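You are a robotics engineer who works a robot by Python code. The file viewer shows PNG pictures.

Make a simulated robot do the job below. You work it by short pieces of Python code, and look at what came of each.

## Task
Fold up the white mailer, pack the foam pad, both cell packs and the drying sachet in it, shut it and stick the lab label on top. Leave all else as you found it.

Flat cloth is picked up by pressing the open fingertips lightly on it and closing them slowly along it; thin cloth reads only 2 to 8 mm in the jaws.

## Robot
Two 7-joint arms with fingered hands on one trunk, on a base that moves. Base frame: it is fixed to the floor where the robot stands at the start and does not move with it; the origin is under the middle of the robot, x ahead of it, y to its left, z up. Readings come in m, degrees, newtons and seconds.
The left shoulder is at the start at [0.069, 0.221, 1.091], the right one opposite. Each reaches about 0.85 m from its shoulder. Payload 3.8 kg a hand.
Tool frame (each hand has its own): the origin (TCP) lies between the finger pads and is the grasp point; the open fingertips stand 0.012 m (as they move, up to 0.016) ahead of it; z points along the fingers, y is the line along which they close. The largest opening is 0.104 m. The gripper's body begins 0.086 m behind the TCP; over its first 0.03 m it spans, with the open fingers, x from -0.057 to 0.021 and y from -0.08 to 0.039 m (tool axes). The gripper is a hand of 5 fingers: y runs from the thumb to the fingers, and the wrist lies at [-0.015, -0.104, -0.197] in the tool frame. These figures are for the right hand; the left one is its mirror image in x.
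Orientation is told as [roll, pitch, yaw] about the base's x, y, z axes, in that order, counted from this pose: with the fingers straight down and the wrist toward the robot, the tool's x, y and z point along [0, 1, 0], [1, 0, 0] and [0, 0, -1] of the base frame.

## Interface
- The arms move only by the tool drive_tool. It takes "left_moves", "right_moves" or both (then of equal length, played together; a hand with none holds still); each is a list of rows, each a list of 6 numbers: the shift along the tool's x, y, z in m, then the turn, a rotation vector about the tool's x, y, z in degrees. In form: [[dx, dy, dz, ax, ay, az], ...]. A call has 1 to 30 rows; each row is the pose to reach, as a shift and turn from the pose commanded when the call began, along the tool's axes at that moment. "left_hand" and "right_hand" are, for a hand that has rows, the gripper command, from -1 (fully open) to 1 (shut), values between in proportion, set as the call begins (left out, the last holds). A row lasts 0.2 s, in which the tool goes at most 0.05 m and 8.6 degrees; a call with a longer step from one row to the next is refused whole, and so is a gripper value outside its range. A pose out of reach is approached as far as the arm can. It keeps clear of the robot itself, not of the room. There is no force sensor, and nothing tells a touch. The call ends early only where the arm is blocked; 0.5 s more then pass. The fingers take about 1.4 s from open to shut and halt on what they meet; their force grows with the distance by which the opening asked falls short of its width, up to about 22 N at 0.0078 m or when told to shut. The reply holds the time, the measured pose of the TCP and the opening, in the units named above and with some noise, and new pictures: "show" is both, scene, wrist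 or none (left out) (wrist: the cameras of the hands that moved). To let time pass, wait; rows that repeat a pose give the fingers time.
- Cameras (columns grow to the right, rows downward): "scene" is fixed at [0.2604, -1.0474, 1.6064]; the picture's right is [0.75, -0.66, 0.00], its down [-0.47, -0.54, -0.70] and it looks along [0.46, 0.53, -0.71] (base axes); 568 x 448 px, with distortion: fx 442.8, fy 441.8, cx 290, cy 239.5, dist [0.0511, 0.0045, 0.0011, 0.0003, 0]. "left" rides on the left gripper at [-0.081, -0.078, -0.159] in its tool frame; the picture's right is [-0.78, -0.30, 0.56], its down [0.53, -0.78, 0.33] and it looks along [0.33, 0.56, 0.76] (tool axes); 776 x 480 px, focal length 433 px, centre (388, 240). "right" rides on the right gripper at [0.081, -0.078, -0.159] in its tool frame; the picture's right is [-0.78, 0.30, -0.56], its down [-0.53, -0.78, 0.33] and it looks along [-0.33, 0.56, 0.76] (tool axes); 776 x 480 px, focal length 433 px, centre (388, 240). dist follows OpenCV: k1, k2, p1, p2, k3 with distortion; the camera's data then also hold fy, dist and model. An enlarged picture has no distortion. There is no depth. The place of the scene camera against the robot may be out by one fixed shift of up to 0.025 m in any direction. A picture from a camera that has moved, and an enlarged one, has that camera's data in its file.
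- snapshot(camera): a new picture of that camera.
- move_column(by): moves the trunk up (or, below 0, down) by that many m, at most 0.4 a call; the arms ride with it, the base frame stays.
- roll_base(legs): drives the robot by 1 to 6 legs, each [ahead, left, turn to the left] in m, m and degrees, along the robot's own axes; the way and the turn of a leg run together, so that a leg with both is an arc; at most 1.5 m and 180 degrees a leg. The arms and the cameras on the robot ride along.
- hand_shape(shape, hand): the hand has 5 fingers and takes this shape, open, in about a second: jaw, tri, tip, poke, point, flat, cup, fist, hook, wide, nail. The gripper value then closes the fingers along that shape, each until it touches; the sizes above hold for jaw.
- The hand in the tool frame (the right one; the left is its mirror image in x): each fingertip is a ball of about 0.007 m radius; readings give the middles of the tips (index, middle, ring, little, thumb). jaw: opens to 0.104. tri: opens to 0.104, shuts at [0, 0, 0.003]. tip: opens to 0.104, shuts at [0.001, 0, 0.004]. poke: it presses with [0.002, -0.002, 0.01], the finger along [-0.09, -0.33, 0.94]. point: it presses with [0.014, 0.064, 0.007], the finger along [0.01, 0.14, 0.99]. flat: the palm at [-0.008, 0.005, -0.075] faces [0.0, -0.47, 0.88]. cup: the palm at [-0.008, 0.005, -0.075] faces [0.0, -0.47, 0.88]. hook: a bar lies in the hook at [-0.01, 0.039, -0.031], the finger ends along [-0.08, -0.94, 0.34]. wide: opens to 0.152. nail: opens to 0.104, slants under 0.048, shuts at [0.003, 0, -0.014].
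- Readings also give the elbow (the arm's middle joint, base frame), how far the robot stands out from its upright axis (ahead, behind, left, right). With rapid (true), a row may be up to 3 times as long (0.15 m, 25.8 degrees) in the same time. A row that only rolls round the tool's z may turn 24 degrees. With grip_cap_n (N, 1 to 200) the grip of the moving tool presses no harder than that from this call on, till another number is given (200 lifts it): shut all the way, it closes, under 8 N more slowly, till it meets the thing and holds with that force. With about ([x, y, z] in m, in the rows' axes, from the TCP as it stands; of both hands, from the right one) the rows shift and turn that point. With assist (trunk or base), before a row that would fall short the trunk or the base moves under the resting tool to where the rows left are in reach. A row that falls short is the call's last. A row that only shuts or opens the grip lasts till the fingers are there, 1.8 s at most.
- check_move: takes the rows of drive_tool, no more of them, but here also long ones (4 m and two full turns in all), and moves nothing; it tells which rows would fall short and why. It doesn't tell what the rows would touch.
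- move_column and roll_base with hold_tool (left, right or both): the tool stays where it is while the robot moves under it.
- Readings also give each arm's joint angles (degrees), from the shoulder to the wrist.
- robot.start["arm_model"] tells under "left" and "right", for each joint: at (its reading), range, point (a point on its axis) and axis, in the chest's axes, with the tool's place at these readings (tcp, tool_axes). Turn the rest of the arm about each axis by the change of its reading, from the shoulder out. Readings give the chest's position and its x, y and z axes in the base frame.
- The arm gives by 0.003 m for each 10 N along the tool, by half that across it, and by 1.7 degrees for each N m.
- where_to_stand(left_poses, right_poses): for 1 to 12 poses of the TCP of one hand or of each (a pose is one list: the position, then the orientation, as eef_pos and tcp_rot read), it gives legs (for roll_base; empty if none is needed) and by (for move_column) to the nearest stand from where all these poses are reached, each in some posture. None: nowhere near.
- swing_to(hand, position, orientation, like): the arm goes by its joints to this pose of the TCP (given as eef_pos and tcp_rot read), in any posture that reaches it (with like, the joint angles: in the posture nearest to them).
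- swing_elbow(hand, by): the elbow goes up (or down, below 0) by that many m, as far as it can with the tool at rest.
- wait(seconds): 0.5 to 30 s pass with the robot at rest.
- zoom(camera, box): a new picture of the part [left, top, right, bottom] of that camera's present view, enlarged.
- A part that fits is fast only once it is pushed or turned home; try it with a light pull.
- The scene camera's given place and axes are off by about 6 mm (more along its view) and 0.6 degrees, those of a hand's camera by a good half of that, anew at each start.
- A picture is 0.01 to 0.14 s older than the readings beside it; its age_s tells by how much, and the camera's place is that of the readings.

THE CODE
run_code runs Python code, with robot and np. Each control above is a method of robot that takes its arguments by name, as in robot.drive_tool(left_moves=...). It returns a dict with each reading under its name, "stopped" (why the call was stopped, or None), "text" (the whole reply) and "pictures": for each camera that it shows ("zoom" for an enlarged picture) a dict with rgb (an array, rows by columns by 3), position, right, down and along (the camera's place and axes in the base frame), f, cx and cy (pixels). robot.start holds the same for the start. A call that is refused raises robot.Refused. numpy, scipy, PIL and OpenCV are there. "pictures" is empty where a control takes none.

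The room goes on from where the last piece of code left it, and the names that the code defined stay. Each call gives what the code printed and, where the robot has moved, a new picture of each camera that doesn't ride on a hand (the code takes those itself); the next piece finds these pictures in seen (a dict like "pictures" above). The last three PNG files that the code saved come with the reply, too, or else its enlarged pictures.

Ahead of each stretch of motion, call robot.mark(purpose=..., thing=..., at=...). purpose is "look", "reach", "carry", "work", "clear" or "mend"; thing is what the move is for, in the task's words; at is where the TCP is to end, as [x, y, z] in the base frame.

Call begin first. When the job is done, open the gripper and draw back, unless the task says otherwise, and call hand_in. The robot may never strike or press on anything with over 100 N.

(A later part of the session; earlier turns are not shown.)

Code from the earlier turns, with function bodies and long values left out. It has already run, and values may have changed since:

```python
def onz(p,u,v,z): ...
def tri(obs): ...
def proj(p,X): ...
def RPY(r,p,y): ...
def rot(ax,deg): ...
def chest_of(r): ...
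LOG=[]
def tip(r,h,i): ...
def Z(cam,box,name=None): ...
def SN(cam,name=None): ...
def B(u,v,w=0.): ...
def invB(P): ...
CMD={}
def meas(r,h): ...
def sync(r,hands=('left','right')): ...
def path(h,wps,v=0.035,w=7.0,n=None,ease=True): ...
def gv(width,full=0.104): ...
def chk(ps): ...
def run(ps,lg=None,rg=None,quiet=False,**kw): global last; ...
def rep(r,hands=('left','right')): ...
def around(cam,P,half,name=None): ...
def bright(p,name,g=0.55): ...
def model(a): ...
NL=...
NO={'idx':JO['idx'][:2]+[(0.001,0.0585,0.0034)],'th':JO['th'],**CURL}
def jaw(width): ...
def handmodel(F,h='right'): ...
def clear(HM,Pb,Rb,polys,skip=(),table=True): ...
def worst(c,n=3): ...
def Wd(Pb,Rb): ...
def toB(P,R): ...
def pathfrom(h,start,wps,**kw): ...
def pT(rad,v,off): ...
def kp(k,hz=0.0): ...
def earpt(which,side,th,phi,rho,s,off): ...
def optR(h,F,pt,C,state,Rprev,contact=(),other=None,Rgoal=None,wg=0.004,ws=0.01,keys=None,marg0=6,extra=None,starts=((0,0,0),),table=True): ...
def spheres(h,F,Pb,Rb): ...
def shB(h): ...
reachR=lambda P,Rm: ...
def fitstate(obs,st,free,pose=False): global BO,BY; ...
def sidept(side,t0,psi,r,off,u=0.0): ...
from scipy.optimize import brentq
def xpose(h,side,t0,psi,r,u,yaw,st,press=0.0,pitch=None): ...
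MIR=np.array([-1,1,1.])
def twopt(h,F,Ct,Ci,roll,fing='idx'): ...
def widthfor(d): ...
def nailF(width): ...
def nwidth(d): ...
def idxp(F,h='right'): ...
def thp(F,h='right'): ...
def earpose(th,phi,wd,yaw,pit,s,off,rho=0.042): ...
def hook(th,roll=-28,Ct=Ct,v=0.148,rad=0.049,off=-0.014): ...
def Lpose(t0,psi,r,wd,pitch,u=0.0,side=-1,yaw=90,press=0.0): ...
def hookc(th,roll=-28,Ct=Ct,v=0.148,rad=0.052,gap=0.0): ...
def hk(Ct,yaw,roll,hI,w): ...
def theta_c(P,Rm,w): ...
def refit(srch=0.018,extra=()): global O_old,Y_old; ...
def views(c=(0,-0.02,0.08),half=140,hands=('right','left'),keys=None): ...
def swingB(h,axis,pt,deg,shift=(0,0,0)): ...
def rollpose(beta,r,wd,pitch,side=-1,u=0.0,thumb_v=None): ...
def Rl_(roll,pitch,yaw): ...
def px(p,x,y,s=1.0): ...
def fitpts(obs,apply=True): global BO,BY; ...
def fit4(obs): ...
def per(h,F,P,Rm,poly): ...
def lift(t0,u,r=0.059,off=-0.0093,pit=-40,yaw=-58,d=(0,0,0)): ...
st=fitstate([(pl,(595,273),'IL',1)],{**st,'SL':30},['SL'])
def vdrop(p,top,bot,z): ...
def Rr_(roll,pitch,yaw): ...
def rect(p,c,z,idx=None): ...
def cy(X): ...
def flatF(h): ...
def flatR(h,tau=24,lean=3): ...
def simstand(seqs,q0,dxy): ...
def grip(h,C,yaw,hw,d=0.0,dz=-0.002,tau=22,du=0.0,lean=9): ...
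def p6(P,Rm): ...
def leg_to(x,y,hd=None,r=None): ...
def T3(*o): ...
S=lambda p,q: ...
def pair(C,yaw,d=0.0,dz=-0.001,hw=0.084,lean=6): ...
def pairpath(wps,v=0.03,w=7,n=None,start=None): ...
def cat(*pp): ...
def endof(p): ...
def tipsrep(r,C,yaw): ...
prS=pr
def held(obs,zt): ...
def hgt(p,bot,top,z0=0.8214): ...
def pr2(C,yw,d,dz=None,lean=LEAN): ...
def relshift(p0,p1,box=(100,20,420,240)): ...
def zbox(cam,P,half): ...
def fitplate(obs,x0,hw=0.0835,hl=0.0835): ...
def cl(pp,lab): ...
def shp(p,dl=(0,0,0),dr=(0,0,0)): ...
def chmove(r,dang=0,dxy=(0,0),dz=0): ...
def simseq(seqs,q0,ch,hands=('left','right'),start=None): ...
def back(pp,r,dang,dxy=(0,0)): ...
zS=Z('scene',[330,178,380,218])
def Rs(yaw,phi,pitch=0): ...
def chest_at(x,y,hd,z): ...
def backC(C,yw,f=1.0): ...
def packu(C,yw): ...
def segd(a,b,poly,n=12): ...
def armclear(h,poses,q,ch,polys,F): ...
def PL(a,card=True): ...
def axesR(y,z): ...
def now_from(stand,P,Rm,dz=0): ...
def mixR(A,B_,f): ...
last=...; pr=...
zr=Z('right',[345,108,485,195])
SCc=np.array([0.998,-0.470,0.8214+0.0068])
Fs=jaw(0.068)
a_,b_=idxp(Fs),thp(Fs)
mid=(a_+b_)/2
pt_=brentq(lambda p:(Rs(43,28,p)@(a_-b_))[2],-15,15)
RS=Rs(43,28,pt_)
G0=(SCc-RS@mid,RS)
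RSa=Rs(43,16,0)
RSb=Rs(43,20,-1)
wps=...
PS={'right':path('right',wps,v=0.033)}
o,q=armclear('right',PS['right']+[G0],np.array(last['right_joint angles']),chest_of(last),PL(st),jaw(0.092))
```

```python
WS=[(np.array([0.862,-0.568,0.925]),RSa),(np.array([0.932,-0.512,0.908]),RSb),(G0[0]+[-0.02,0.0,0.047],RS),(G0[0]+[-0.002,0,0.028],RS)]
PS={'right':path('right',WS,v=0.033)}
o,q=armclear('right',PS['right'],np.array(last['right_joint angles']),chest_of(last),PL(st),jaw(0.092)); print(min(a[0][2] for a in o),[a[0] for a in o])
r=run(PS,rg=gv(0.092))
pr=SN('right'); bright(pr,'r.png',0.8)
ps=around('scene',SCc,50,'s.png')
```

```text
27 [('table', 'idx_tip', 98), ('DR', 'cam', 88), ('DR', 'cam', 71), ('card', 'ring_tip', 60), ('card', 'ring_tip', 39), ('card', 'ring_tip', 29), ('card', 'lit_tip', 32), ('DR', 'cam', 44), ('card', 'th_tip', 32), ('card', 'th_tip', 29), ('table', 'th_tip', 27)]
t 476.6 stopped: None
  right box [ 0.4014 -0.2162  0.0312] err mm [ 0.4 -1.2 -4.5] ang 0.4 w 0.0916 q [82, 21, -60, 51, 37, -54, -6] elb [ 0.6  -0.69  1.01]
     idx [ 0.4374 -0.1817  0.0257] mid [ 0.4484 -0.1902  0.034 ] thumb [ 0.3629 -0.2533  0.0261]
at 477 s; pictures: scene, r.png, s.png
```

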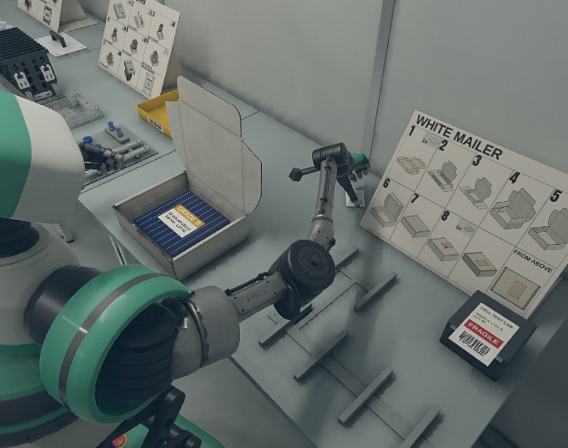

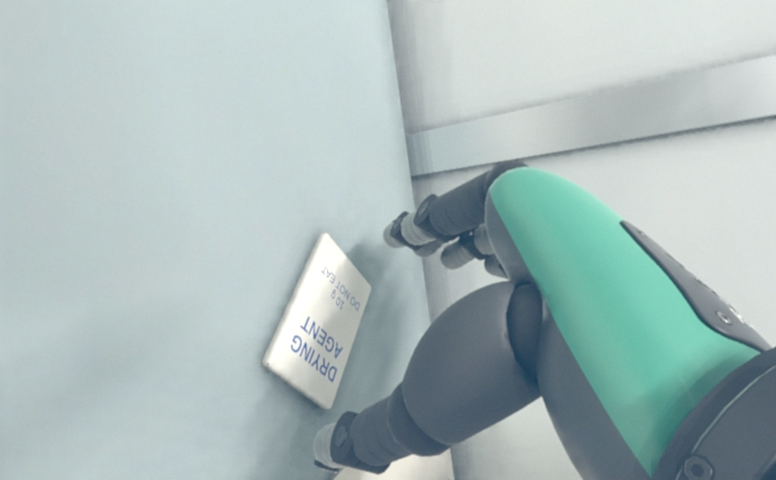

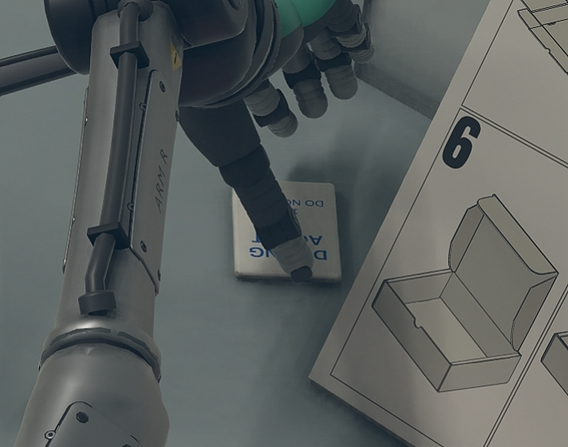

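```python
zr1=zr; zr=Z('right',[170,225,470,410]); bright(zr,'r.png',0.9)
cs=[(325,234),(371,288),(329,407),(264,361)]
X=np.array([onz(pr,*c,0.826) for c in cs]); print(np.round(X,4),X.mean(0))
for c,c1,c2 in zip(cs,((379,30),(505,214),(411,461),(264,268)),((181,130),(381,138),(398,322),(186,313))):
    print(tri([(pr,*c),(zr1,*c1),(zS,*c2)]))
print(tip(r,'right',0),tip(r,'right',4))
```

```text
[[ 1.0037 -0.4306  0.826 ]
 [ 1.0384 -0.4654  0.826 ]
 [ 0.9886 -0.5118  0.826 ]
 [ 0.9538 -0.4763  0.826 ]] [ 0.9961 -0.471   0.826 ]
(array([ 1.0047, -0.4302,  0.825 ]), [0.0005, 0.0011, 0.0009])
(array([ 1.0387, -0.4647,  0.8255]), [0.0008, 0.0012, 0.0007])
(array([ 0.991 , -0.5125,  0.8237]), [0.0008, 0.0017, 0.0014])
(array([ 0.9563, -0.4768,  0.8231]), [0.0006, 0.0017, 0.0016])
[ 1.032  -0.4361  0.8501] [ 0.9604 -0.5108  0.8505]
at 477 s; pictures: r.png
```

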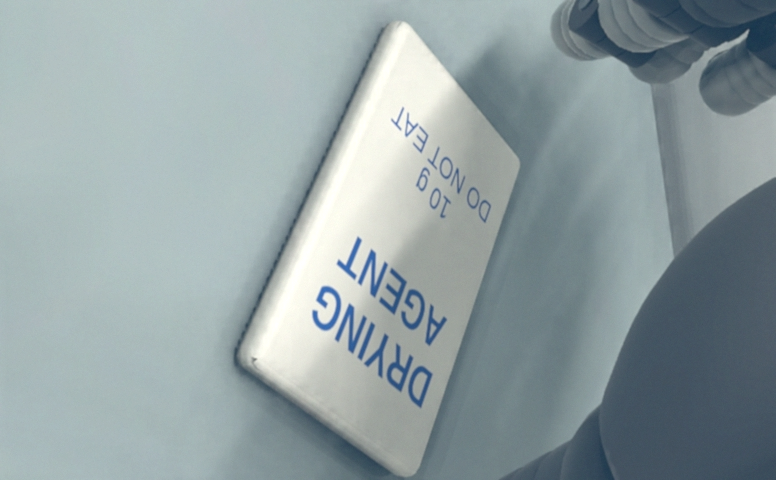

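```python
P0,R0=CMD['right']; Pg=P0+np.array([0.001,0.0023,-0.0235])
r=run({'right':path('right',[(Pg,R0)],n=4)},rg=gv(0.084)); print(tip(r,'right',0),tip(r,'right',4))
r=run({'right':[(Pg,R0)]*2},rg=gv(0.058),grip_cap_n=9); print(tip(r,'right',0),tip(r,'right',4),tip(r,'right',1))
pr=SN('right'); bright(pr,'r.png',0.8)
```

```text
t 477.9 stopped: None
  right box [ 0.4042 -0.2128  0.009 ] err mm [ 2.2 -0.  -3.2] ang 0.4 w 0.0811 q [81, 20, -60, 48, 36, -52, -6] elb [ 0.59 -0.68  1.01]
     idx [ 0.4384 -0.178   0.0043] mid [ 0.4484 -0.1888  0.0127] thumb [ 0.3681 -0.2478  0.0045]
[ 1.0329 -0.4324  0.8287] [ 0.9654 -0.505   0.8288]
t 479.6 stopped: None
  right box [ 0.4022 -0.2131  0.0125] err mm [ 0.2 -0.4  0.3] ang 0.3 w 0.0524 q [81, 20, -60, 48, 36, -52, -5] elb [ 0.6  -0.68  1.01]
     idx [ 0.4278 -0.1868  0.0087] mid [ 0.4364 -0.1983  0.0159] thumb [ 0.382  -0.2344  0.0084]
[ 1.0226 -0.4417  0.8331] [ 0.9788 -0.4911  0.8328] [ 1.0317 -0.4528  0.8402]
at 480 s; pictures: scene, r.png
```

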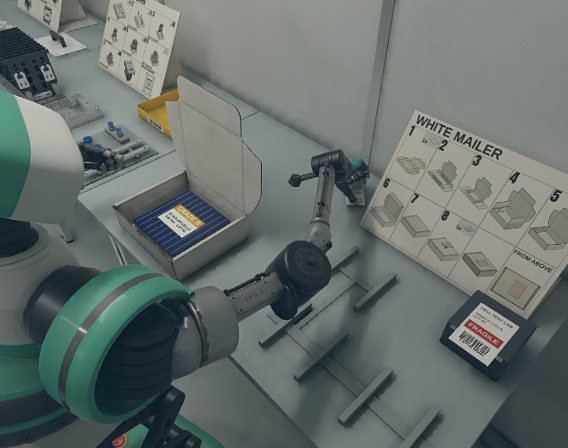

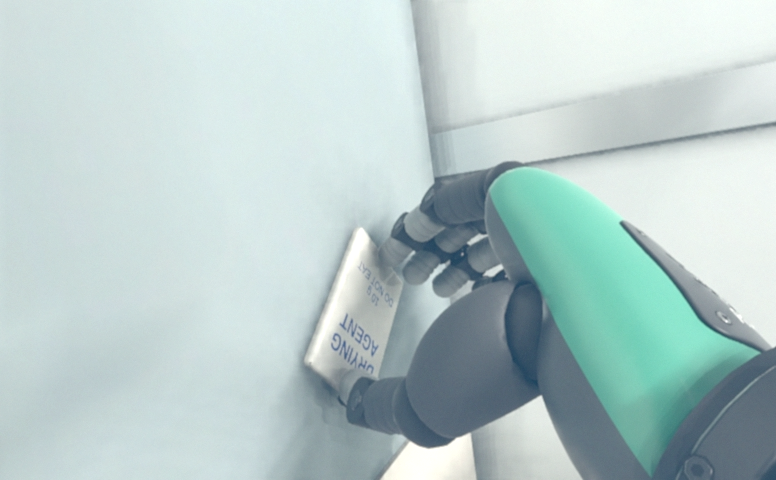

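```python
robot.mark(purpose='mend',thing='drying sachet',at=(Pg-[0,0,0.004]).tolist())
r=run({'right':[(Pg+[0,0,0.001],R0)]*4+[(Pg+[-0.001,-0.001,-0.002],R0),(Pg+[-0.0015,-0.002,-0.004],R0)]},rg=gv(0.086),grip_cap_n=14); print(tip(r,'right',0),tip(r,'right',4))
pr=SN('right'); zr=Z('right',[220,215,560,425]); bright(zr,'r.png',0.9)
```

```text
t 481.3 stopped: None
  right box [ 0.4012 -0.2121  0.0068] err mm [ 0.8  2.6 -1.4] ang 0.5 w 0.0872 q [82, 20, -62, 49, 37, -51, -4] elb [ 0.59 -0.68  1.01]
     idx [ 0.4361 -0.1755  0.0024] mid [ 0.4466 -0.1871  0.0104] thumb [ 0.3663 -0.2482  0.0036]
[ 1.0305 -0.4301  0.8268] [ 0.9636 -0.5054  0.8279]
at 481 s; pictures: scene, r.png
```

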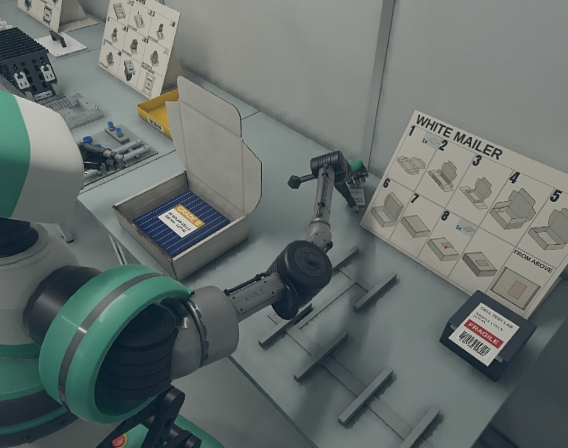

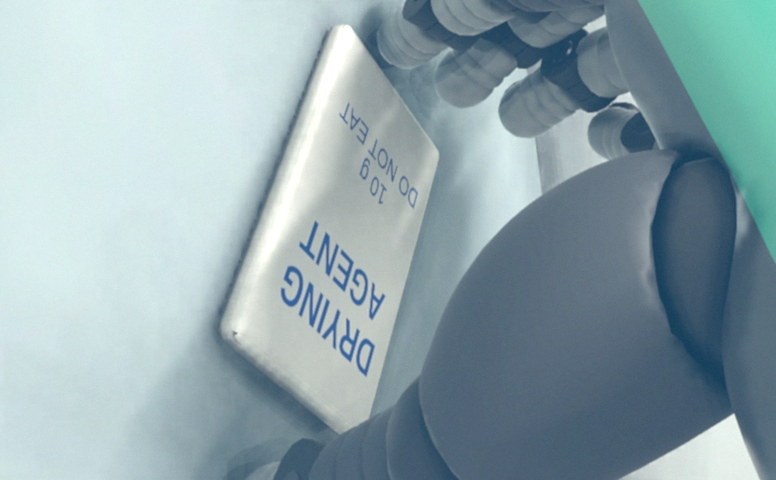

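```python
P1=CMD['right'][0]+np.array([0,-0.001,-0.002])
r=run({'right':[(P1,R0)]*3},rg=gv(0.064)); print(tip(r,'right',0),tip(r,'right',4))
zr=Z('right',[220,215,560,425]); bright(zr,'r.png',0.9)
```

```text
t 482.4 stopped: None
  right box [ 0.4001 -0.2152  0.0077] err mm [-0.3  0.6  1.5] ang 0.3 w 0.0631 q [82, 21, -62, 49, 37, -51, -4] elb [ 0.59 -0.69  1.01]
     idx [ 0.4304 -0.1854  0.0039] mid [ 0.4359 -0.1986  0.011 ] thumb [ 0.3752 -0.2419  0.005 ]
[ 1.0251 -0.4402  0.8283] [ 0.9723 -0.4988  0.8294]
at 482 s; pictures: scene, r.png
```

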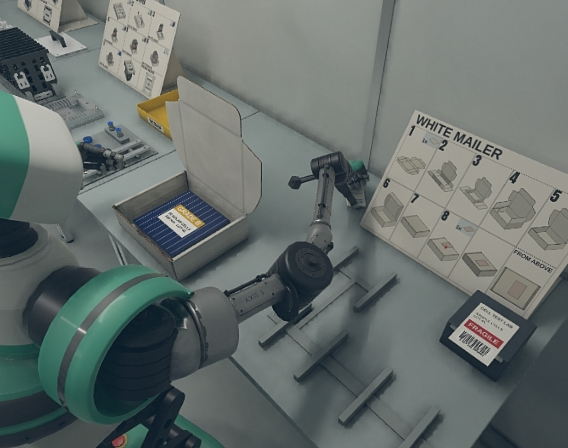

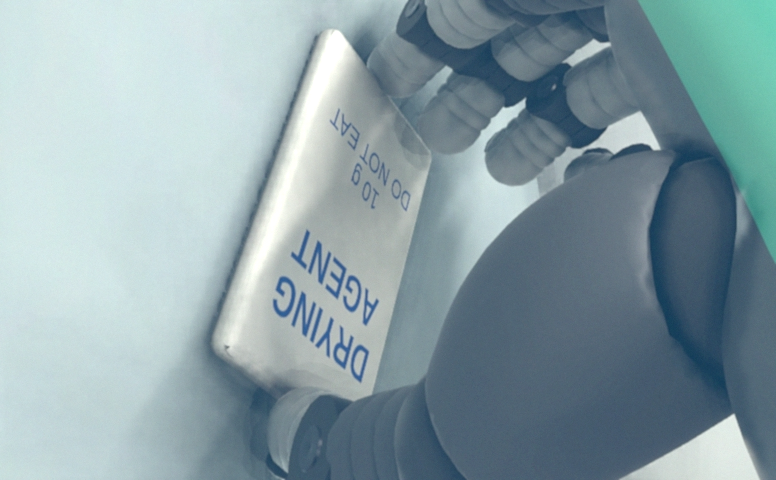

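```python
robot.mark(purpose='carry',thing='drying sachet',at=B(-0.02,0,0.045).tolist())
r=run({'right':[(P1+[0,0,z],R0) for z in(0.003,0.007,0.013,0.021,0.03)]}); print(tip(r,'right',0),tip(r,'right',4))
zr=Z('right',[220,215,560,425]); bright(zr,'r.png',0.9)
```

```text
t 483.8 stopped: None
  right box [ 0.4003 -0.2165  0.0332] err mm [-0.1 -0.8 -3. ] ang 0.5 w 0.0636 q [83, 22, -61, 52, 38, -54, -5] elb [ 0.6  -0.69  1.02]
     idx [ 0.4269 -0.1881  0.0281] mid [ 0.4373 -0.1993  0.0367] thumb [ 0.3714 -0.2434  0.0296]
[ 1.0217 -0.443   0.8525] [ 0.9686 -0.5005  0.854 ]
at 484 s; pictures: scene, r.png
```

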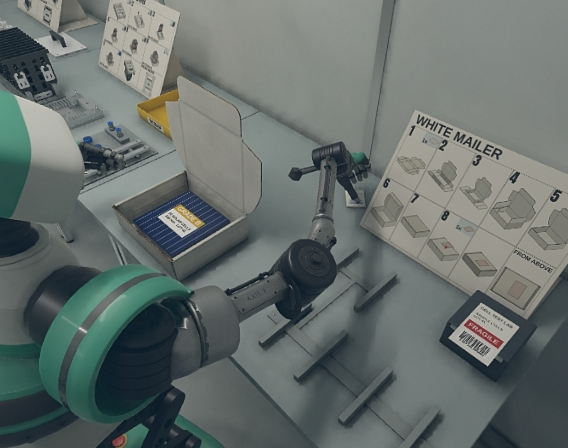

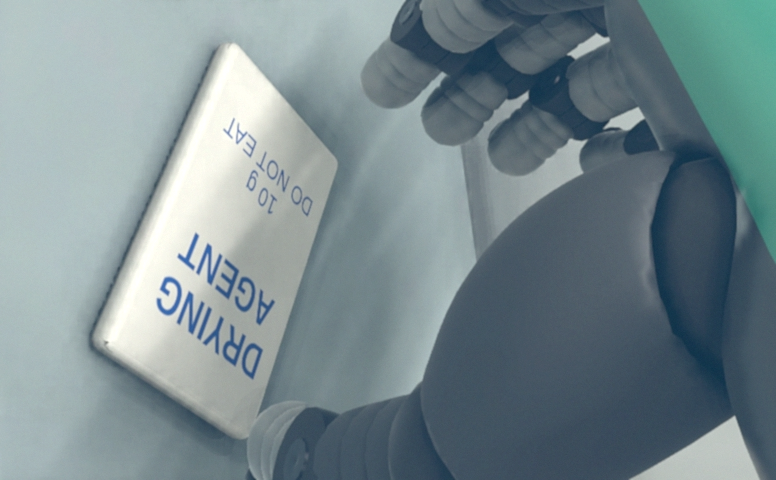

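```python
print(NL); print(NO)
for r_ in LOG:
    for h in('left','right'):
        if r_.get(h+'_shape')=='nail': 
            k=round(r_[h+'_width'],3)
            if k not in globals().setdefault('_nw',{}): _nw[k]=(h,r_[h+'_fingertips'])
for k in sorted(_nw): print(k,_nw[k])
pr=SN('right'); bright(pr,'r.png',0.8)
zt=Z('right',[300,380,430,470]); bright(zt,'t.png',0.7)
zi=Z('right',[360,190,490,280]); bright(zi,'i.png',0.7)
```

```text
{'idx': [(0.008, 0.056, -0.04), (0.004, 0.049, -0.016), (0.001, 0.034, -0.009)], 'th': [(0.002, -0.047, -0.054), (0, -0.053, -0.021), (0.0004, -0.035, -0.011)], 'mid': [(-0.01, 0.034, -0.029), (-0.01, 0.008, -0.031), (-0.0096, -0.004, -0.047)], 'ring': [(-0.028, 0.027, -0.033), (-0.026, 0.002, -0.037), (-0.0246, -0.007, -0.055)], 'lit': [(-0.045, 0.016, -0.043), (-0.042, -0.002, -0.049), (-0.036, -0.007, -0.063)]}
{'idx': [(0.008, 0.045, -0.036), (0.006, 0.053, -0.014), (0.001, 0.0585, 0.0034)], 'th': [(0.002, -0.046, -0.053), (0, -0.057, -0.02), (0, -0.059, 0.002)], 'mid': [(-0.01, 0.034, -0.029), (-0.01, 0.008, -0.031), (-0.0096, -0.004, -0.047)], 'ring': [(-0.028, 0.027, -0.033), (-0.026, 0.002, -0.037), (-0.0246, -0.007, -0.055)], 'lit': [(-0.045, 0.016, -0.043), (-0.042, -0.002, -0.049), (-0.036, -0.007, -0.063)]}
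0.04 ('right', [[0.0023, 0.0272, -0.0131], [-0.0096, -0.0043, -0.0467], [-0.0246, -0.007, -0.055], [-0.0362, -0.0073, -0.0626], [0.0018, -0.0274, -0.0155]])
0.054 ('right', [[0.001, 0.0339, -0.0091], [-0.0096, -0.0043, -0.0467], [-0.0246, -0.007, -0.055], [-0.0362, -0.0073, -0.0626], [0.0004, -0.0342, -0.0117]])
0.055 ('right', [[0.0008, 0.0345, -0.0087], [-0.0096, -0.0043, -0.0467], [-0.0246, -0.007, -0.055], [-0.0362, -0.0073, -0.0626], [0.0004, -0.035, -0.0097]])
0.09 ('right', [[0.0002, 0.0598, 0.001], [-0.0096, -0.0043, -0.0467], [-0.0246, -0.007, -0.055], [-0.0362, -0.0073, -0.0626], [0.0, -0.0591, 0.0006]])
0.094 ('right', [[0.001, 0.0548, 0.0037], [-0.0096, -0.0043, -0.0467], [-0.0246, -0.007, -0.055], [-0.0362, -0.0073, -0.0626], [-0.0003, -0.0597, 0.0013]])
0.095 ('right', [[-0.0001, 0.0538, 0.0042], [-0.0096, -0.0043, -0.0467], [-0.0246, -0.007, -0.055], [-0.0362, -0.0073, -0.0626], [0.0, -0.0589, 0.0012]])
0.097 ('right', [[0.0014, 0.058, 0.002], [-0.0096, -0.0043, -0.0467], [-0.0246, -0.007, -0.055], [-0.0362, -0.0073, -0.0626], [0.0, -0.0589, 0.0012]])
0.098 ('right', [[0.0007, 0.0624, 0.0009], [-0.0096, -0.0043, -0.0467], [-0.0246, -0.007, -0.055], [-0.0362, -0.0073, -0.0626], [0.0, -0.0591, 0.0006]])
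at 484 s; pictures: r.png, t.png, i.png
```

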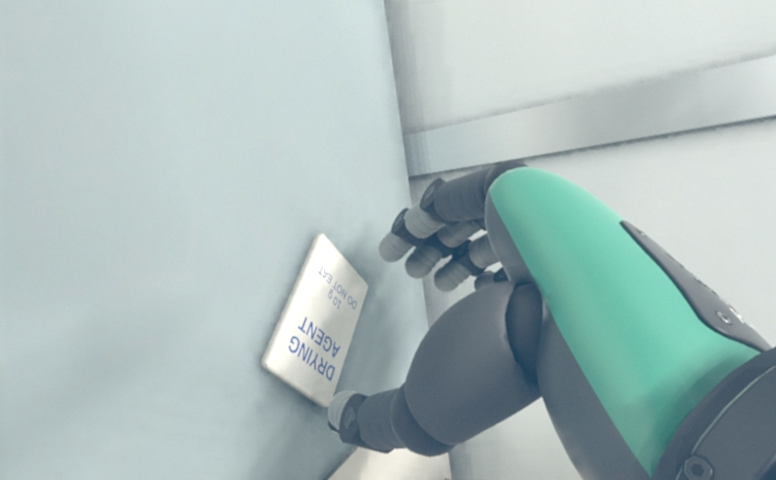

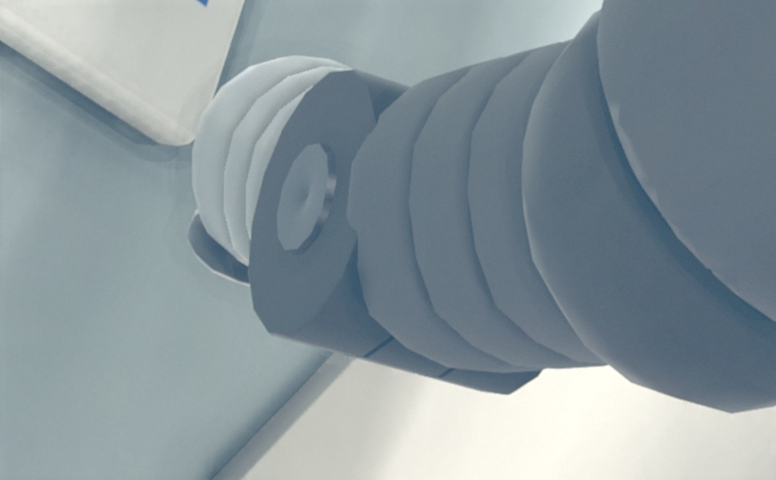

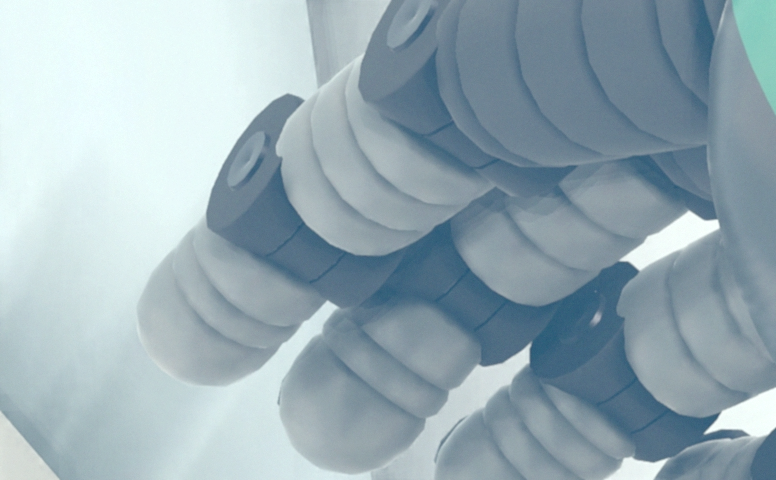

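```python
cs=[(320,233),(369,287),(329,407),(263,361)]
X=np.array([onz(pr,*c,0.825) for c in cs]); print(np.round(X,4),X.mean(0)); d_=(X[0]-X[3])+(X[1]-X[2]); print(np.degrees(np.arctan2(d_[1],d_[0])))
SCn=np.array([0.9975,-0.4712,0.8214]); RN=RPY(0,0,-46.5)
Fn=nailF(0.06); PN=SCn+[0,0,0.0075]-RN@((idxp(Fn)+thp(Fn))/2); print(PN)
qn=np.array(last['right_joint angles'])
for sx in((0.182,-0.498,16.9),(0.24,-0.49,17),(0.23,-0.49,27),(0.25,-0.48,22),(0.22,-0.48,32)):
    ch=chest_at(*sx,1.10)
    rows=pathfrom('right',CMD['right'],[(CMD['right'][0]+[-0.01,0.005,0.02],mixR(R0,RN,0.4)),(PN+[0,0,0.04],RN),(PN,RN)],v=0.02)
    o,q=armclear('right',rows,qn,ch,PL(st),Fn); print(sx,min(o,key=lambda a:a[0][2] if a[0][0]!='table' else 99)[0],min(a[1] for a in o),min(a[2] for a in o),max(a[3] for a in o),np.round(q))
print('wall',onz(pr,409,180,0.8214),onz(pr,386,0,0.8214))
ps=SN('scene'); zb=Z('scene',[0,200,310,447]); bright(zb,'s.png',0.6)
```

```text
[[ 1.0033 -0.4283  0.825 ]
 [ 1.0406 -0.4635  0.825 ]
 [ 0.992  -0.5119  0.825 ]
 [ 0.956  -0.4755  0.825 ]] [ 0.998  -0.4698  0.825 ]
44.89653836808518
[ 0.9973 -0.472   0.8204]
(0.182, -0.498, 16.9) ('card', 'lit', 15) (-5, 'DR') 2 54 [ 94.  -6. -65.   4.  24. -73.  80.]
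(0.24, -0.49, 17) ('card', 'lit', 15) (38, 'DR') 26 0 [ 91.   4. -75.  28.  36. -85.  89.]
(0.23, -0.49, 27) ('card', 'lit', 15) (67, 'DR') 21 0 [ 92.  28. -84.  51.  45. -90.  97.]
(0.25, -0.48, 22) ('card', 'lit', 15) (69, 'DR') 21 0 [ 93.  24. -86.  52.  46. -90.  99.]
(0.22, -0.48, 32) ('card', 'lit', 15) (67, 'DR') 21 0 [ 91.  39. -84.  57.  47. -90.  99.]
wall [ 1.1162 -0.4017  0.8214] [ 1.1148 -0.2762  0.8214]
at 484 s; pictures: s.png
```

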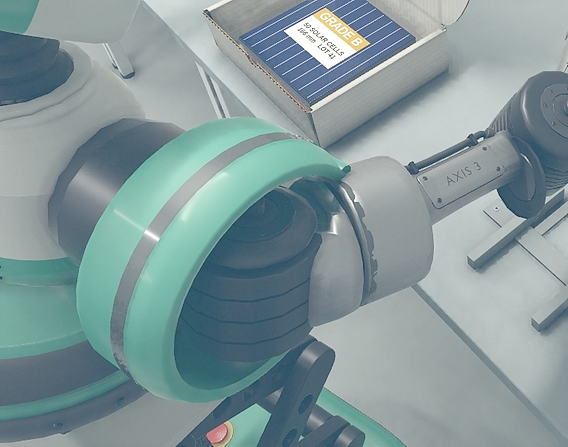

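```python
robot.mark(purpose='mend',thing='drying sachet',at=PN.tolist())
keep=CMD['right']
r=robot.roll_base(legs=[leg_to(0.21,-0.49,34)],hold_tool='right'); last=r; print(r['stopped'],r['robot x, y, heading'])
sync(r); rep(r); print(CMD['right'][0]-keep[0])
if not r['stopped']:
    r=robot.hand_shape(shape='nail',hand='right'); last=r
    SCn=np.array([0.9978,-0.4705,0.8214]); RN=RPY(0,0,-45.8)
    pt_=brentq(lambda p:(RN@rot([1,0,0],p)@(np.array([0.0015,0.031,-0.011])-np.array([0.001,-0.031,-0.0133])))[2],-15,15); RN=RN@rot([1,0,0],pt_); print(pt_)
    PN=SCn+[0,0,0.0075]-RN@((idxp(Fn)+thp(Fn))/2)
    PS={'right':path('right',[(CMD['right'][0]+[-0.008,0.005,0.012],mixR(CMD['right'][1],RN,0.4)),(PN+[0,0,0.028],RN)],v=0.02,w=8)}
    o,q=armclear('right',PS['right'],np.array(last['right_joint angles']),chest_of(last),PL(st),nailF(0.09)); print(o); rr=chk(PS)
```

```text
None [0.2078, -0.4818, 34.5]
t 486.9 stopped: None
  left box [-0.1906  0.2219  0.1583] err mm [0. 0. 0.] ang 0.0 w 0.0992 q [-8, 28, 40, 129, 106, -74, 31] elb [ 0.01 -0.17  0.85]
     idx [-0.1385  0.2505  0.1637] mid [-0.1419  0.2526  0.1475] thumb [-0.2388  0.1876  0.1588]
  right box [ 0.4019 -0.2116  0.0344] err mm [0. 0. 0.] ang 0.0 w 0.0636 q [68, 60, -54, 86, 39, -60, 10] elb [ 0.65 -0.74  1.02]
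     idx [ 0.4282 -0.183   0.0293] mid [ 0.4387 -0.1941  0.0379] thumb [ 0.3732 -0.2388  0.0308]
[ 0.0013  0.0041 -0.0018]
-2.1245143874414523
[(('table', 'th_tip', 30), (91, 'DR'), 52, 0), (('table', 'th_tip', 30), (85, 'DR'), 49, 0), (('table', 'th_tip', 31), (80, 'DR'), 46, 0), (('table', 'th_tip', 33), (74, 'DR'), 42, 0), (('table', 'th_tip', 34), (69, 'DR'), 38, 0), (('table', 'th_tip', 35), (65, 'DR'), 35, 0), (('table', 'th_tip', 32), (64, 'DR'), 32, 0), (('table', 'th_tip', 29), (64, 'DR'), 29, 0), (('table', 'th_tip', 27), (64, 'DR'), 27, 0), (('table', 'th_tip', 25), (64, 'DR'), 25, 0), (('table', 'th_tip', 23), (65, 'DR'), 23, 0), (('card', 'lit', 21), (65, 'DR'), 22, 0), (('card', 'lit', 19), (65, 'DR'), 22, 0), (('card', 'lit', 18), (66, 'DR'), 21, 0)]
every row is in reach
right fingertips at the last pose, as now bent (base frame): [[1.036, -0.513, 0.847], [0.987, -0.476, 0.893], [0.972, -0.483, 0.897], [0.963, -0.49, 0.904], [0.955, -0.431, 0.843]]
at 488 s; pictures: scene
```

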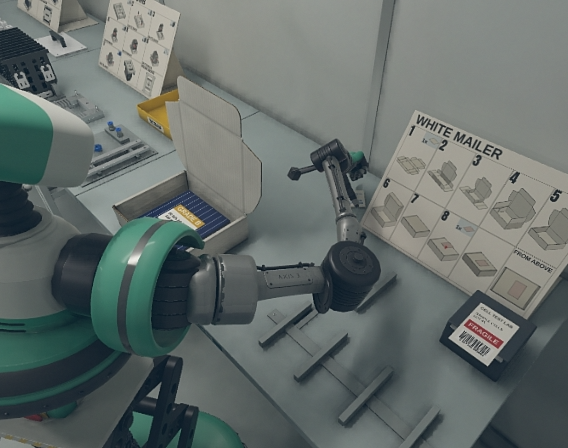

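```python
r=run(PS,rg=gv(0.060),grip_cap_n=200); print(tip(r,'right',0),tip(r,'right',4),r['right_fingertips'])
pr=SN('right'); bright(pr,'r.png',0.8)
zr=Z('right',[230,210,520,440]); bright(zr,'z.png',0.8)
ps=around('scene',SCc,50,'s.png')
```

```text
t 491.1 stopped: None
  right box [ 0.4001 -0.2169  0.0234] err mm [-1.7 -1.2 -0.6] ang 0.2 w 0.0598 q [74, 36, -45, 60, 16, -100, 85] elb [ 0.67 -0.62  1.  ]
     idx [ 0.4247 -0.244   0.0301] mid [ 0.3893 -0.2193  0.0706] thumb [ 0.3746 -0.1889  0.028 ]
[ 1.0219 -0.499   0.8545] [ 0.9695 -0.4459  0.8524] [[0.0001, 0.0369, -0.0052], [-0.0097, -0.0036, -0.0474], [-0.025, -0.0064, -0.0566], [-0.0357, -0.0081, -0.0624], [-0.0003, -0.0377, -0.0061]]
at 491 s; pictures: scene, r.png, z.png, s.png
```

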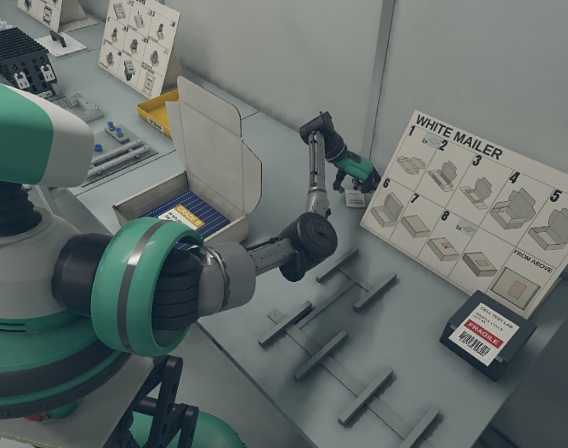

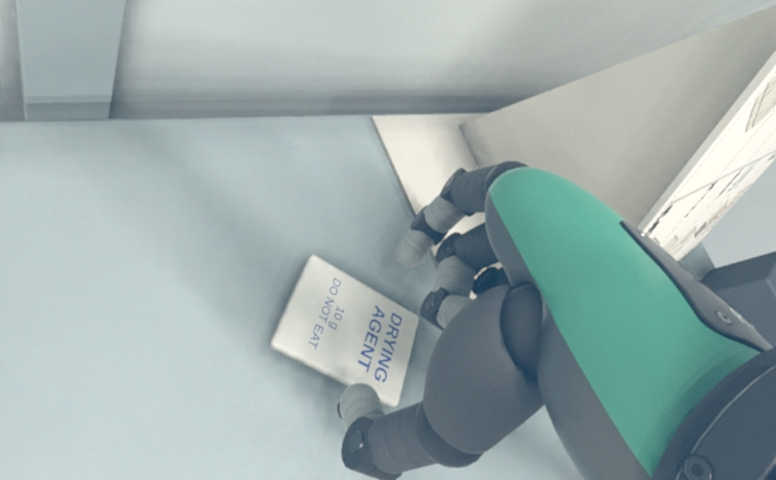

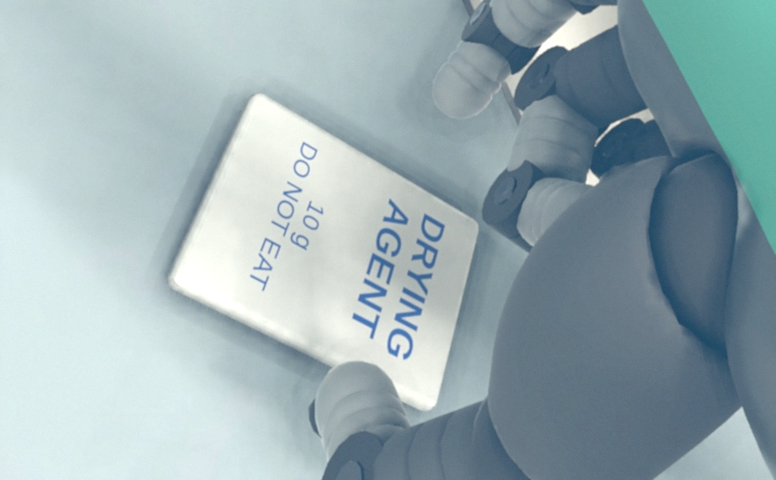

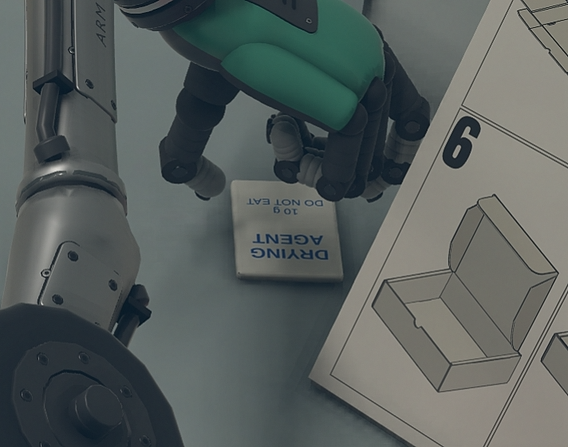

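```python
cs=[(259,90),(481,222),(433,415),(165,285)]
X=np.array([onz(zr,*c,0.825) for c in cs]); print(np.round(X,4),X.mean(0)); d_=(X[0]-X[1])+(X[3]-X[2]); print(np.degrees(np.arctan2(d_[1],d_[0])),np.linalg.norm(d_)/2,np.linalg.norm((X[0]-X[3])+(X[1]-X[2]))/2)
for c,c1,c2 in zip(cs,((505,214),(411,461),(264,268),(379,30)),((381,138),(398,322),(186,313),(181,130))):
    print(tri([(zr,*c),(zr1,*c1),(zS,*c2)]))
print((tip(r,'right',0)+tip(r,'right',4))/2)
print(proj(zr,tip(r,'right',0)),proj(zr,tip(r,'right',4)))
```

```text
[[ 1.0403 -0.4643  0.825 ]
 [ 0.9918 -0.5136  0.825 ]
 [ 0.9557 -0.4777  0.825 ]
 [ 1.0048 -0.4276  0.825 ]] [ 0.9982 -0.4708  0.825 ]
45.503576030929864 0.06965393037185848 0.050953207452680505
(array([ 1.0402, -0.464 ,  0.8245]), [0.0006, 0.0008, 0.0004])
(array([ 0.9913, -0.5127,  0.824 ]), [0.0014, 0.0021, 0.001])
(array([ 0.9555, -0.4773,  0.8241]), [0.0009, 0.002, 0.0015])
(array([ 1.0056, -0.4289,  0.8237]), [0.001, 0.0009, 0.0011])
[ 0.9957 -0.4724  0.8534]
[[466.259   89.8327]] [[366.1698 404.9654]]
at 491 s; pictures: none, as the robot has not moved
```

```python
P0,R0=CMD['right']; R0=rot([0,0,1],1.0)@R0; Pg=P0+np.array([0.0023,0.0016,-0.0258])
r=run({'right':path('right',[(Pg,R0)],n=4)},quiet=True); print(r['right_width'],tip(r,'right',0),tip(r,'right',4),np.round((meas(r,'right')[0]-Pg)*1000,1))
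zr=Z('right',[230,210,520,440]); bright(zr,'z0.png',0.8)
r=run({'right':[(Pg+[0,0,-0.004],R0),(Pg+[0,0,-0.006],R0),(Pg+[0,0,-0.007],R0),(Pg+[0,0,-0.007],R0)]},rg=1,grip_cap_n=5,quiet=True); print(r['right_width'],tip(r,'right',0),tip(r,'right',4),np.round((meas(r,'right')[0]-CMD['right'][0])*1000,1))
zr=Z('right',[230,210,520,440]); bright(zr,'z.png',0.8)
ps=around('scene',SCc,40); bright(ps,'s.png',0.6)
```

```text
0.0598 [ 1.0252 -0.4968  0.8309] [ 0.9721 -0.4445  0.8291] [-1.  -1.1  1.8]
0.0442 [ 1.0202 -0.4903  0.8307] [ 0.9772 -0.448   0.8296] [-1.6 -0.7  0.4]
at 494 s; pictures: scene, z0.png, z.png, s.png
```

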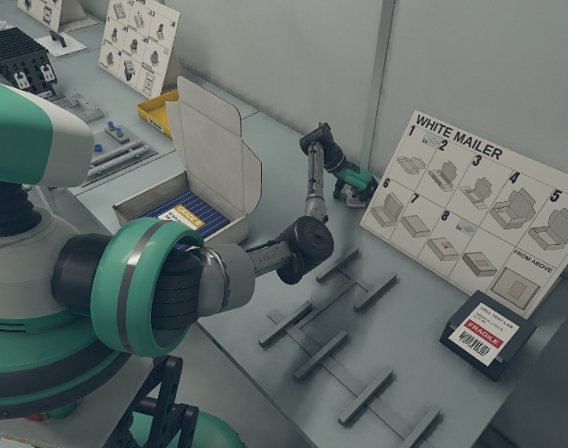

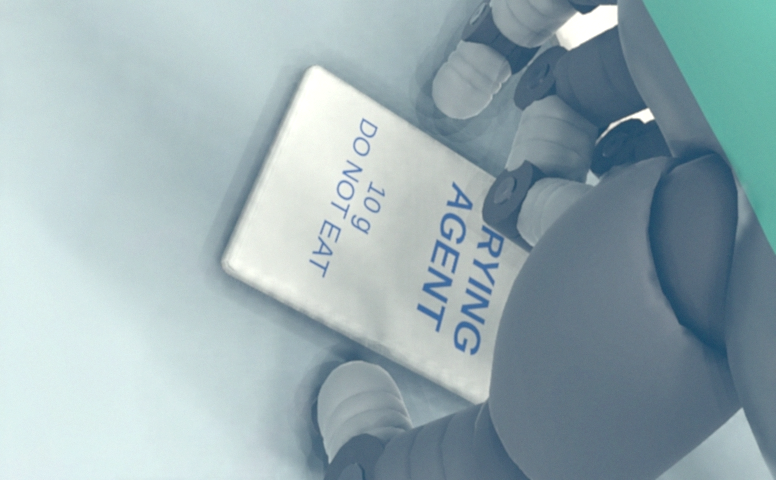

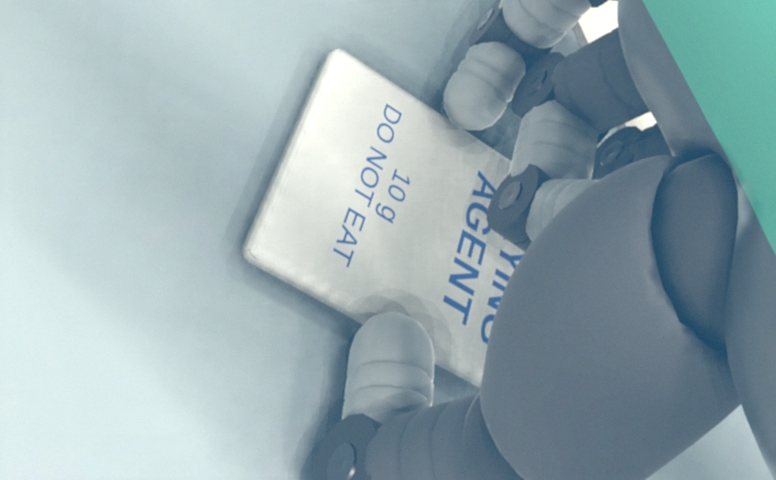

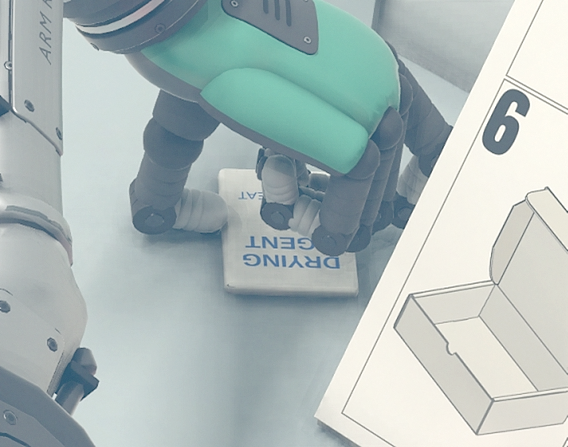

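```python
robot.mark(purpose='carry',thing='drying sachet',at=B(-0.02,0,0.045).tolist())
P1=CMD['right'][0]
r=run({'right':[(P1+[0,0,z],R0) for z in(0.006,0.014,0.022)]},quiet=True); print(r['right_width'],tip(r,'right',0),tip(r,'right',4))
zr=Z('right',[230,210,520,440]); bright(zr,'z.png',0.8)
ps=around('scene',SCc,40); bright(ps,'s.png',0.6)
```

```text
0.0441 [ 1.0211 -0.4902  0.8514] [ 0.9787 -0.4489  0.8515]
at 495 s; pictures: scene, z.png, s.png
```

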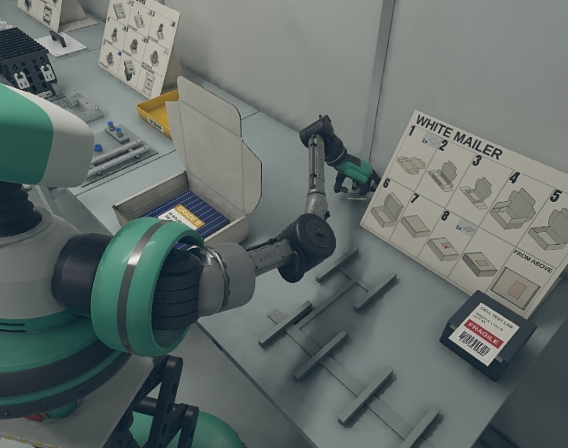

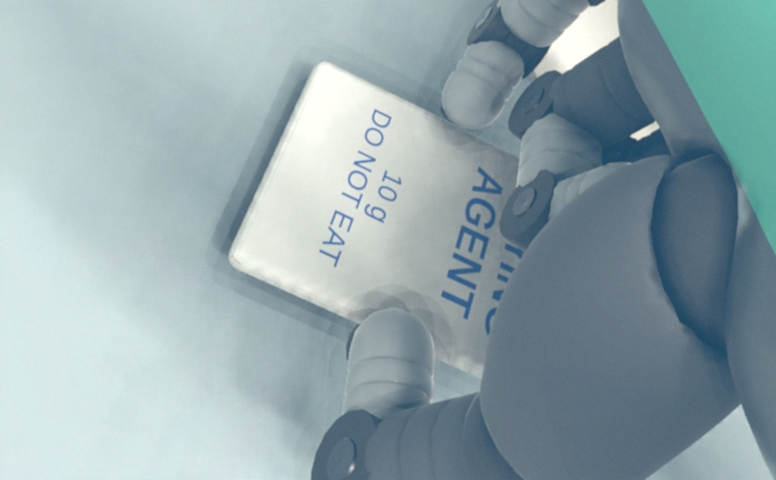

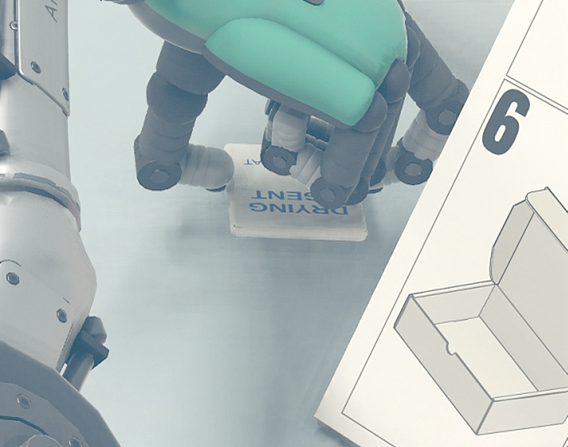

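```python
U_,V_,W_=np.eye(3)
def lidfr(a):
    b=np.radians(a['B']); H=np.array([0.1015+0.0685*np.cos(b),0,-0.0015+0.0685*np.sin(b)]); al=np.radians(180-a['B']-a.get('lid',0))
    return H,np.array([-np.cos(al),0,np.sin(al)]),np.array([np.sin(al),0,np.cos(al)])
def cs_(x): return np.cos(np.radians(x)),np.sin(np.radians(x))
def tuckpose(g,a,v=-0.03,zc=0.013,yc=-0.004):
    H,d,n=lidfr(a); c,s=cs_(g); t=d*c-n*s; m=n*c+d*s; Rm=axesR(m,-t); C=H+0.199*d+V_*v
    return Wd(C-Rm@np.array([0,yc,zc]),Rm)
def flappose(h,psi,a,s0=0.14,zc=0.013,yc=-0.004,tilt=15):
    sg=1 if h=='left' else -1; H,d,n=lidfr(a); c,s=cs_(psi); t=sg*V_*c-n*s; m=n*c+sg*V_*s; ct,st_=cs_(tilt); Rm=axesR(m,-t*ct-d*st_); C=H+s0*d+sg*V_*0.1145
    return Wd(C-m*yc+t*zc,Rm)
WC=0.062; FC=jaw(WC)
def cornerR(h,f=0.0):
    sg=1 if h=='left' else -1
    y=np.array([0.55,-sg*0.72,0.42])*(1-f)+f*np.array([0.35,-sg*0.66,0.66]); z=np.array([-0.1,-sg*0.6,-0.79])*(1-f)+f*np.array([0.25,-sg*0.68,-0.69])
    y/=np.linalg.norm(y); z=z-y*(z@y); return axesR(y,z)
def cornerpose(h,th,a,f=0.0,x=None,s0=0.135,off=0.0):
    sg=1 if h=='left' else -1; H,d,n=lidfr(a); c,s=cs_(th); t=sg*V_*c-n*s; m=n*c+sg*V_*s; Rm=cornerR(h,f); M_=MIR if h=='left' else 1
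    tp=thp(FC,h); fs=[np.array(FC[k][-1])*M_ for k in('idx','mid','ring','lit')]
    if x is None:
        gap=min((Rm@(q_-tp))@n for q_ in fs); c2,s2=cs_(th); x=(gap-0.0085+0.0093*c2)/s2
    T=H+s0*d+sg*V_*0.1145+t*x+m*(0.0093+off)
    return Wd(T-Rm@tp,Rm),x
for al,f in((95,0),(75,0.25),(55,0.55),(35,0.85),(24,1)):
    a=dict(st,lid=95-al,DL=94,DR=94,tuck=36); p,x=cornerpose('right',94,a,f); m=model(a)
    print(al,round(x,4),np.round(invB(p[0]),3),worst(clear(handmodel(FC,'right'),*toB(*p),PL(a,False)),4),per('right',FC,*toB(*p),m['lid']),per('right',FC,*toB(*p),m['DR']))
for th in(25,45,70):
    a=dict(st,DL=th,DR=th,tuck=36); p,x=cornerpose('right',th,a,0,x=0.038); m=model(a)
    print(th,np.round(invB(p[0]),3),worst(clear(handmodel(FC,'right'),*toB(*p),PL(a,False)),3),per('right',FC,*toB(*p),m['lid']),per('right',FC,*toB(*p),m['DR']))
```

```text
95 0.0248 [ 0.115 -0.096  0.222] [('lid', 'idx', -3), ('tuck', 'idx', -2), ('DR', 'th_tip', 0), ('SR', 'th_tip', 126)] {'idx': -3, 'mid': 15, 'ring': 29, 'lit': 41, 'th': 17, 'palm': 25} {'idx': 19, 'mid': 32, 'ring': 34, 'lit': 41, 'th': 0, 'palm': 32}
75 0.0331 [ 0.06  -0.095  0.209] [('lid', 'idx_tip', 0), ('DR', 'th_tip', 0), ('tuck', 'idx', 5), ('IR', 'th_tip', 111)] {'idx': 0, 'mid': 13, 'ring': 27, 'lit': 41, 'th': 24, 'palm': 22} {'idx': 17, 'mid': 32, 'ring': 38, 'lit': 45, 'th': 0, 'palm': 27}
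55 0.0395 [ 0.014 -0.096  0.178] [('lid', 'idx_tip', 0), ('DR', 'th_tip', 0), ('tuck', 'idx', 15), ('IR', 'th_tip', 77)] {'idx': 0, 'mid': 10, 'ring': 22, 'lit': 37, 'th': 27, 'palm': 23} {'idx': 19, 'mid': 37, 'ring': 38, 'lit': 41, 'th': 0, 'palm': 26}
35 0.0441 [-0.014 -0.096  0.134] [('lid', 'idx_tip', 0), ('DR', 'th_tip', 0), ('tuck', 'idx', 29), ('IR', 'th_tip', 30)] {'idx': 0, 'mid': 7, 'ring': 17, 'lit': 31, 'th': 28, 'palm': 31} {'idx': 24, 'mid': 36, 'ring': 33, 'lit': 34, 'th': 0, 'palm': 31}
24 0.0457 [-0.022 -0.097  0.107] [('lid', 'idx_tip', 0), ('DR', 'th_tip', 0), ('IR', 'th_tip', 2), ('SR', 'th_tip', 3)] {'idx': 0, 'mid': 5, 'ring': 13, 'lit': 26, 'th': 27, 'palm': 37} {'idx': 26, 'mid': 35, 'ring': 30, 'lit': 30, 'th': 0, 'palm': 37}
25 [ 0.133 -0.127  0.22 ] [('DR', 'th_tip', 0), ('lid', 'idx', 15), ('tuck', 'idx', 15)] {'idx': 15, 'mid': 32, 'ring': 47, 'lit': 61, 'th': 30, 'palm': 45} {'idx': 16, 'mid': 34, 'ring': 48, 'lit': 61, 'th': 0, 'palm': 49}
45 [ 0.12  -0.122  0.221] [('DR', 'th_tip', 0), ('lid', 'idx', 2), ('tuck', 'idx', 3)] {'idx': 2, 'mid': 20, 'ring': 35, 'lit': 48, 'th': 30, 'palm': 38} {'idx': 5, 'mid': 25, 'ring': 36, 'lit': 48, 'th': 0, 'palm': 43}
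70 [ 0.108 -0.11   0.222] [('lid', 'idx', -10), ('tuck', 'idx', -8), ('DR', 'th_tip', 0)] {'idx': -10, 'mid': 7, 'ring': 22, 'lit': 35, 'th': 30, 'palm': 30} {'idx': 6, 'mid': 21, 'ring': 26, 'lit': 35, 'th': 0, 'palm': 37}
at 495 s; pictures: none, as the robot has not moved
```

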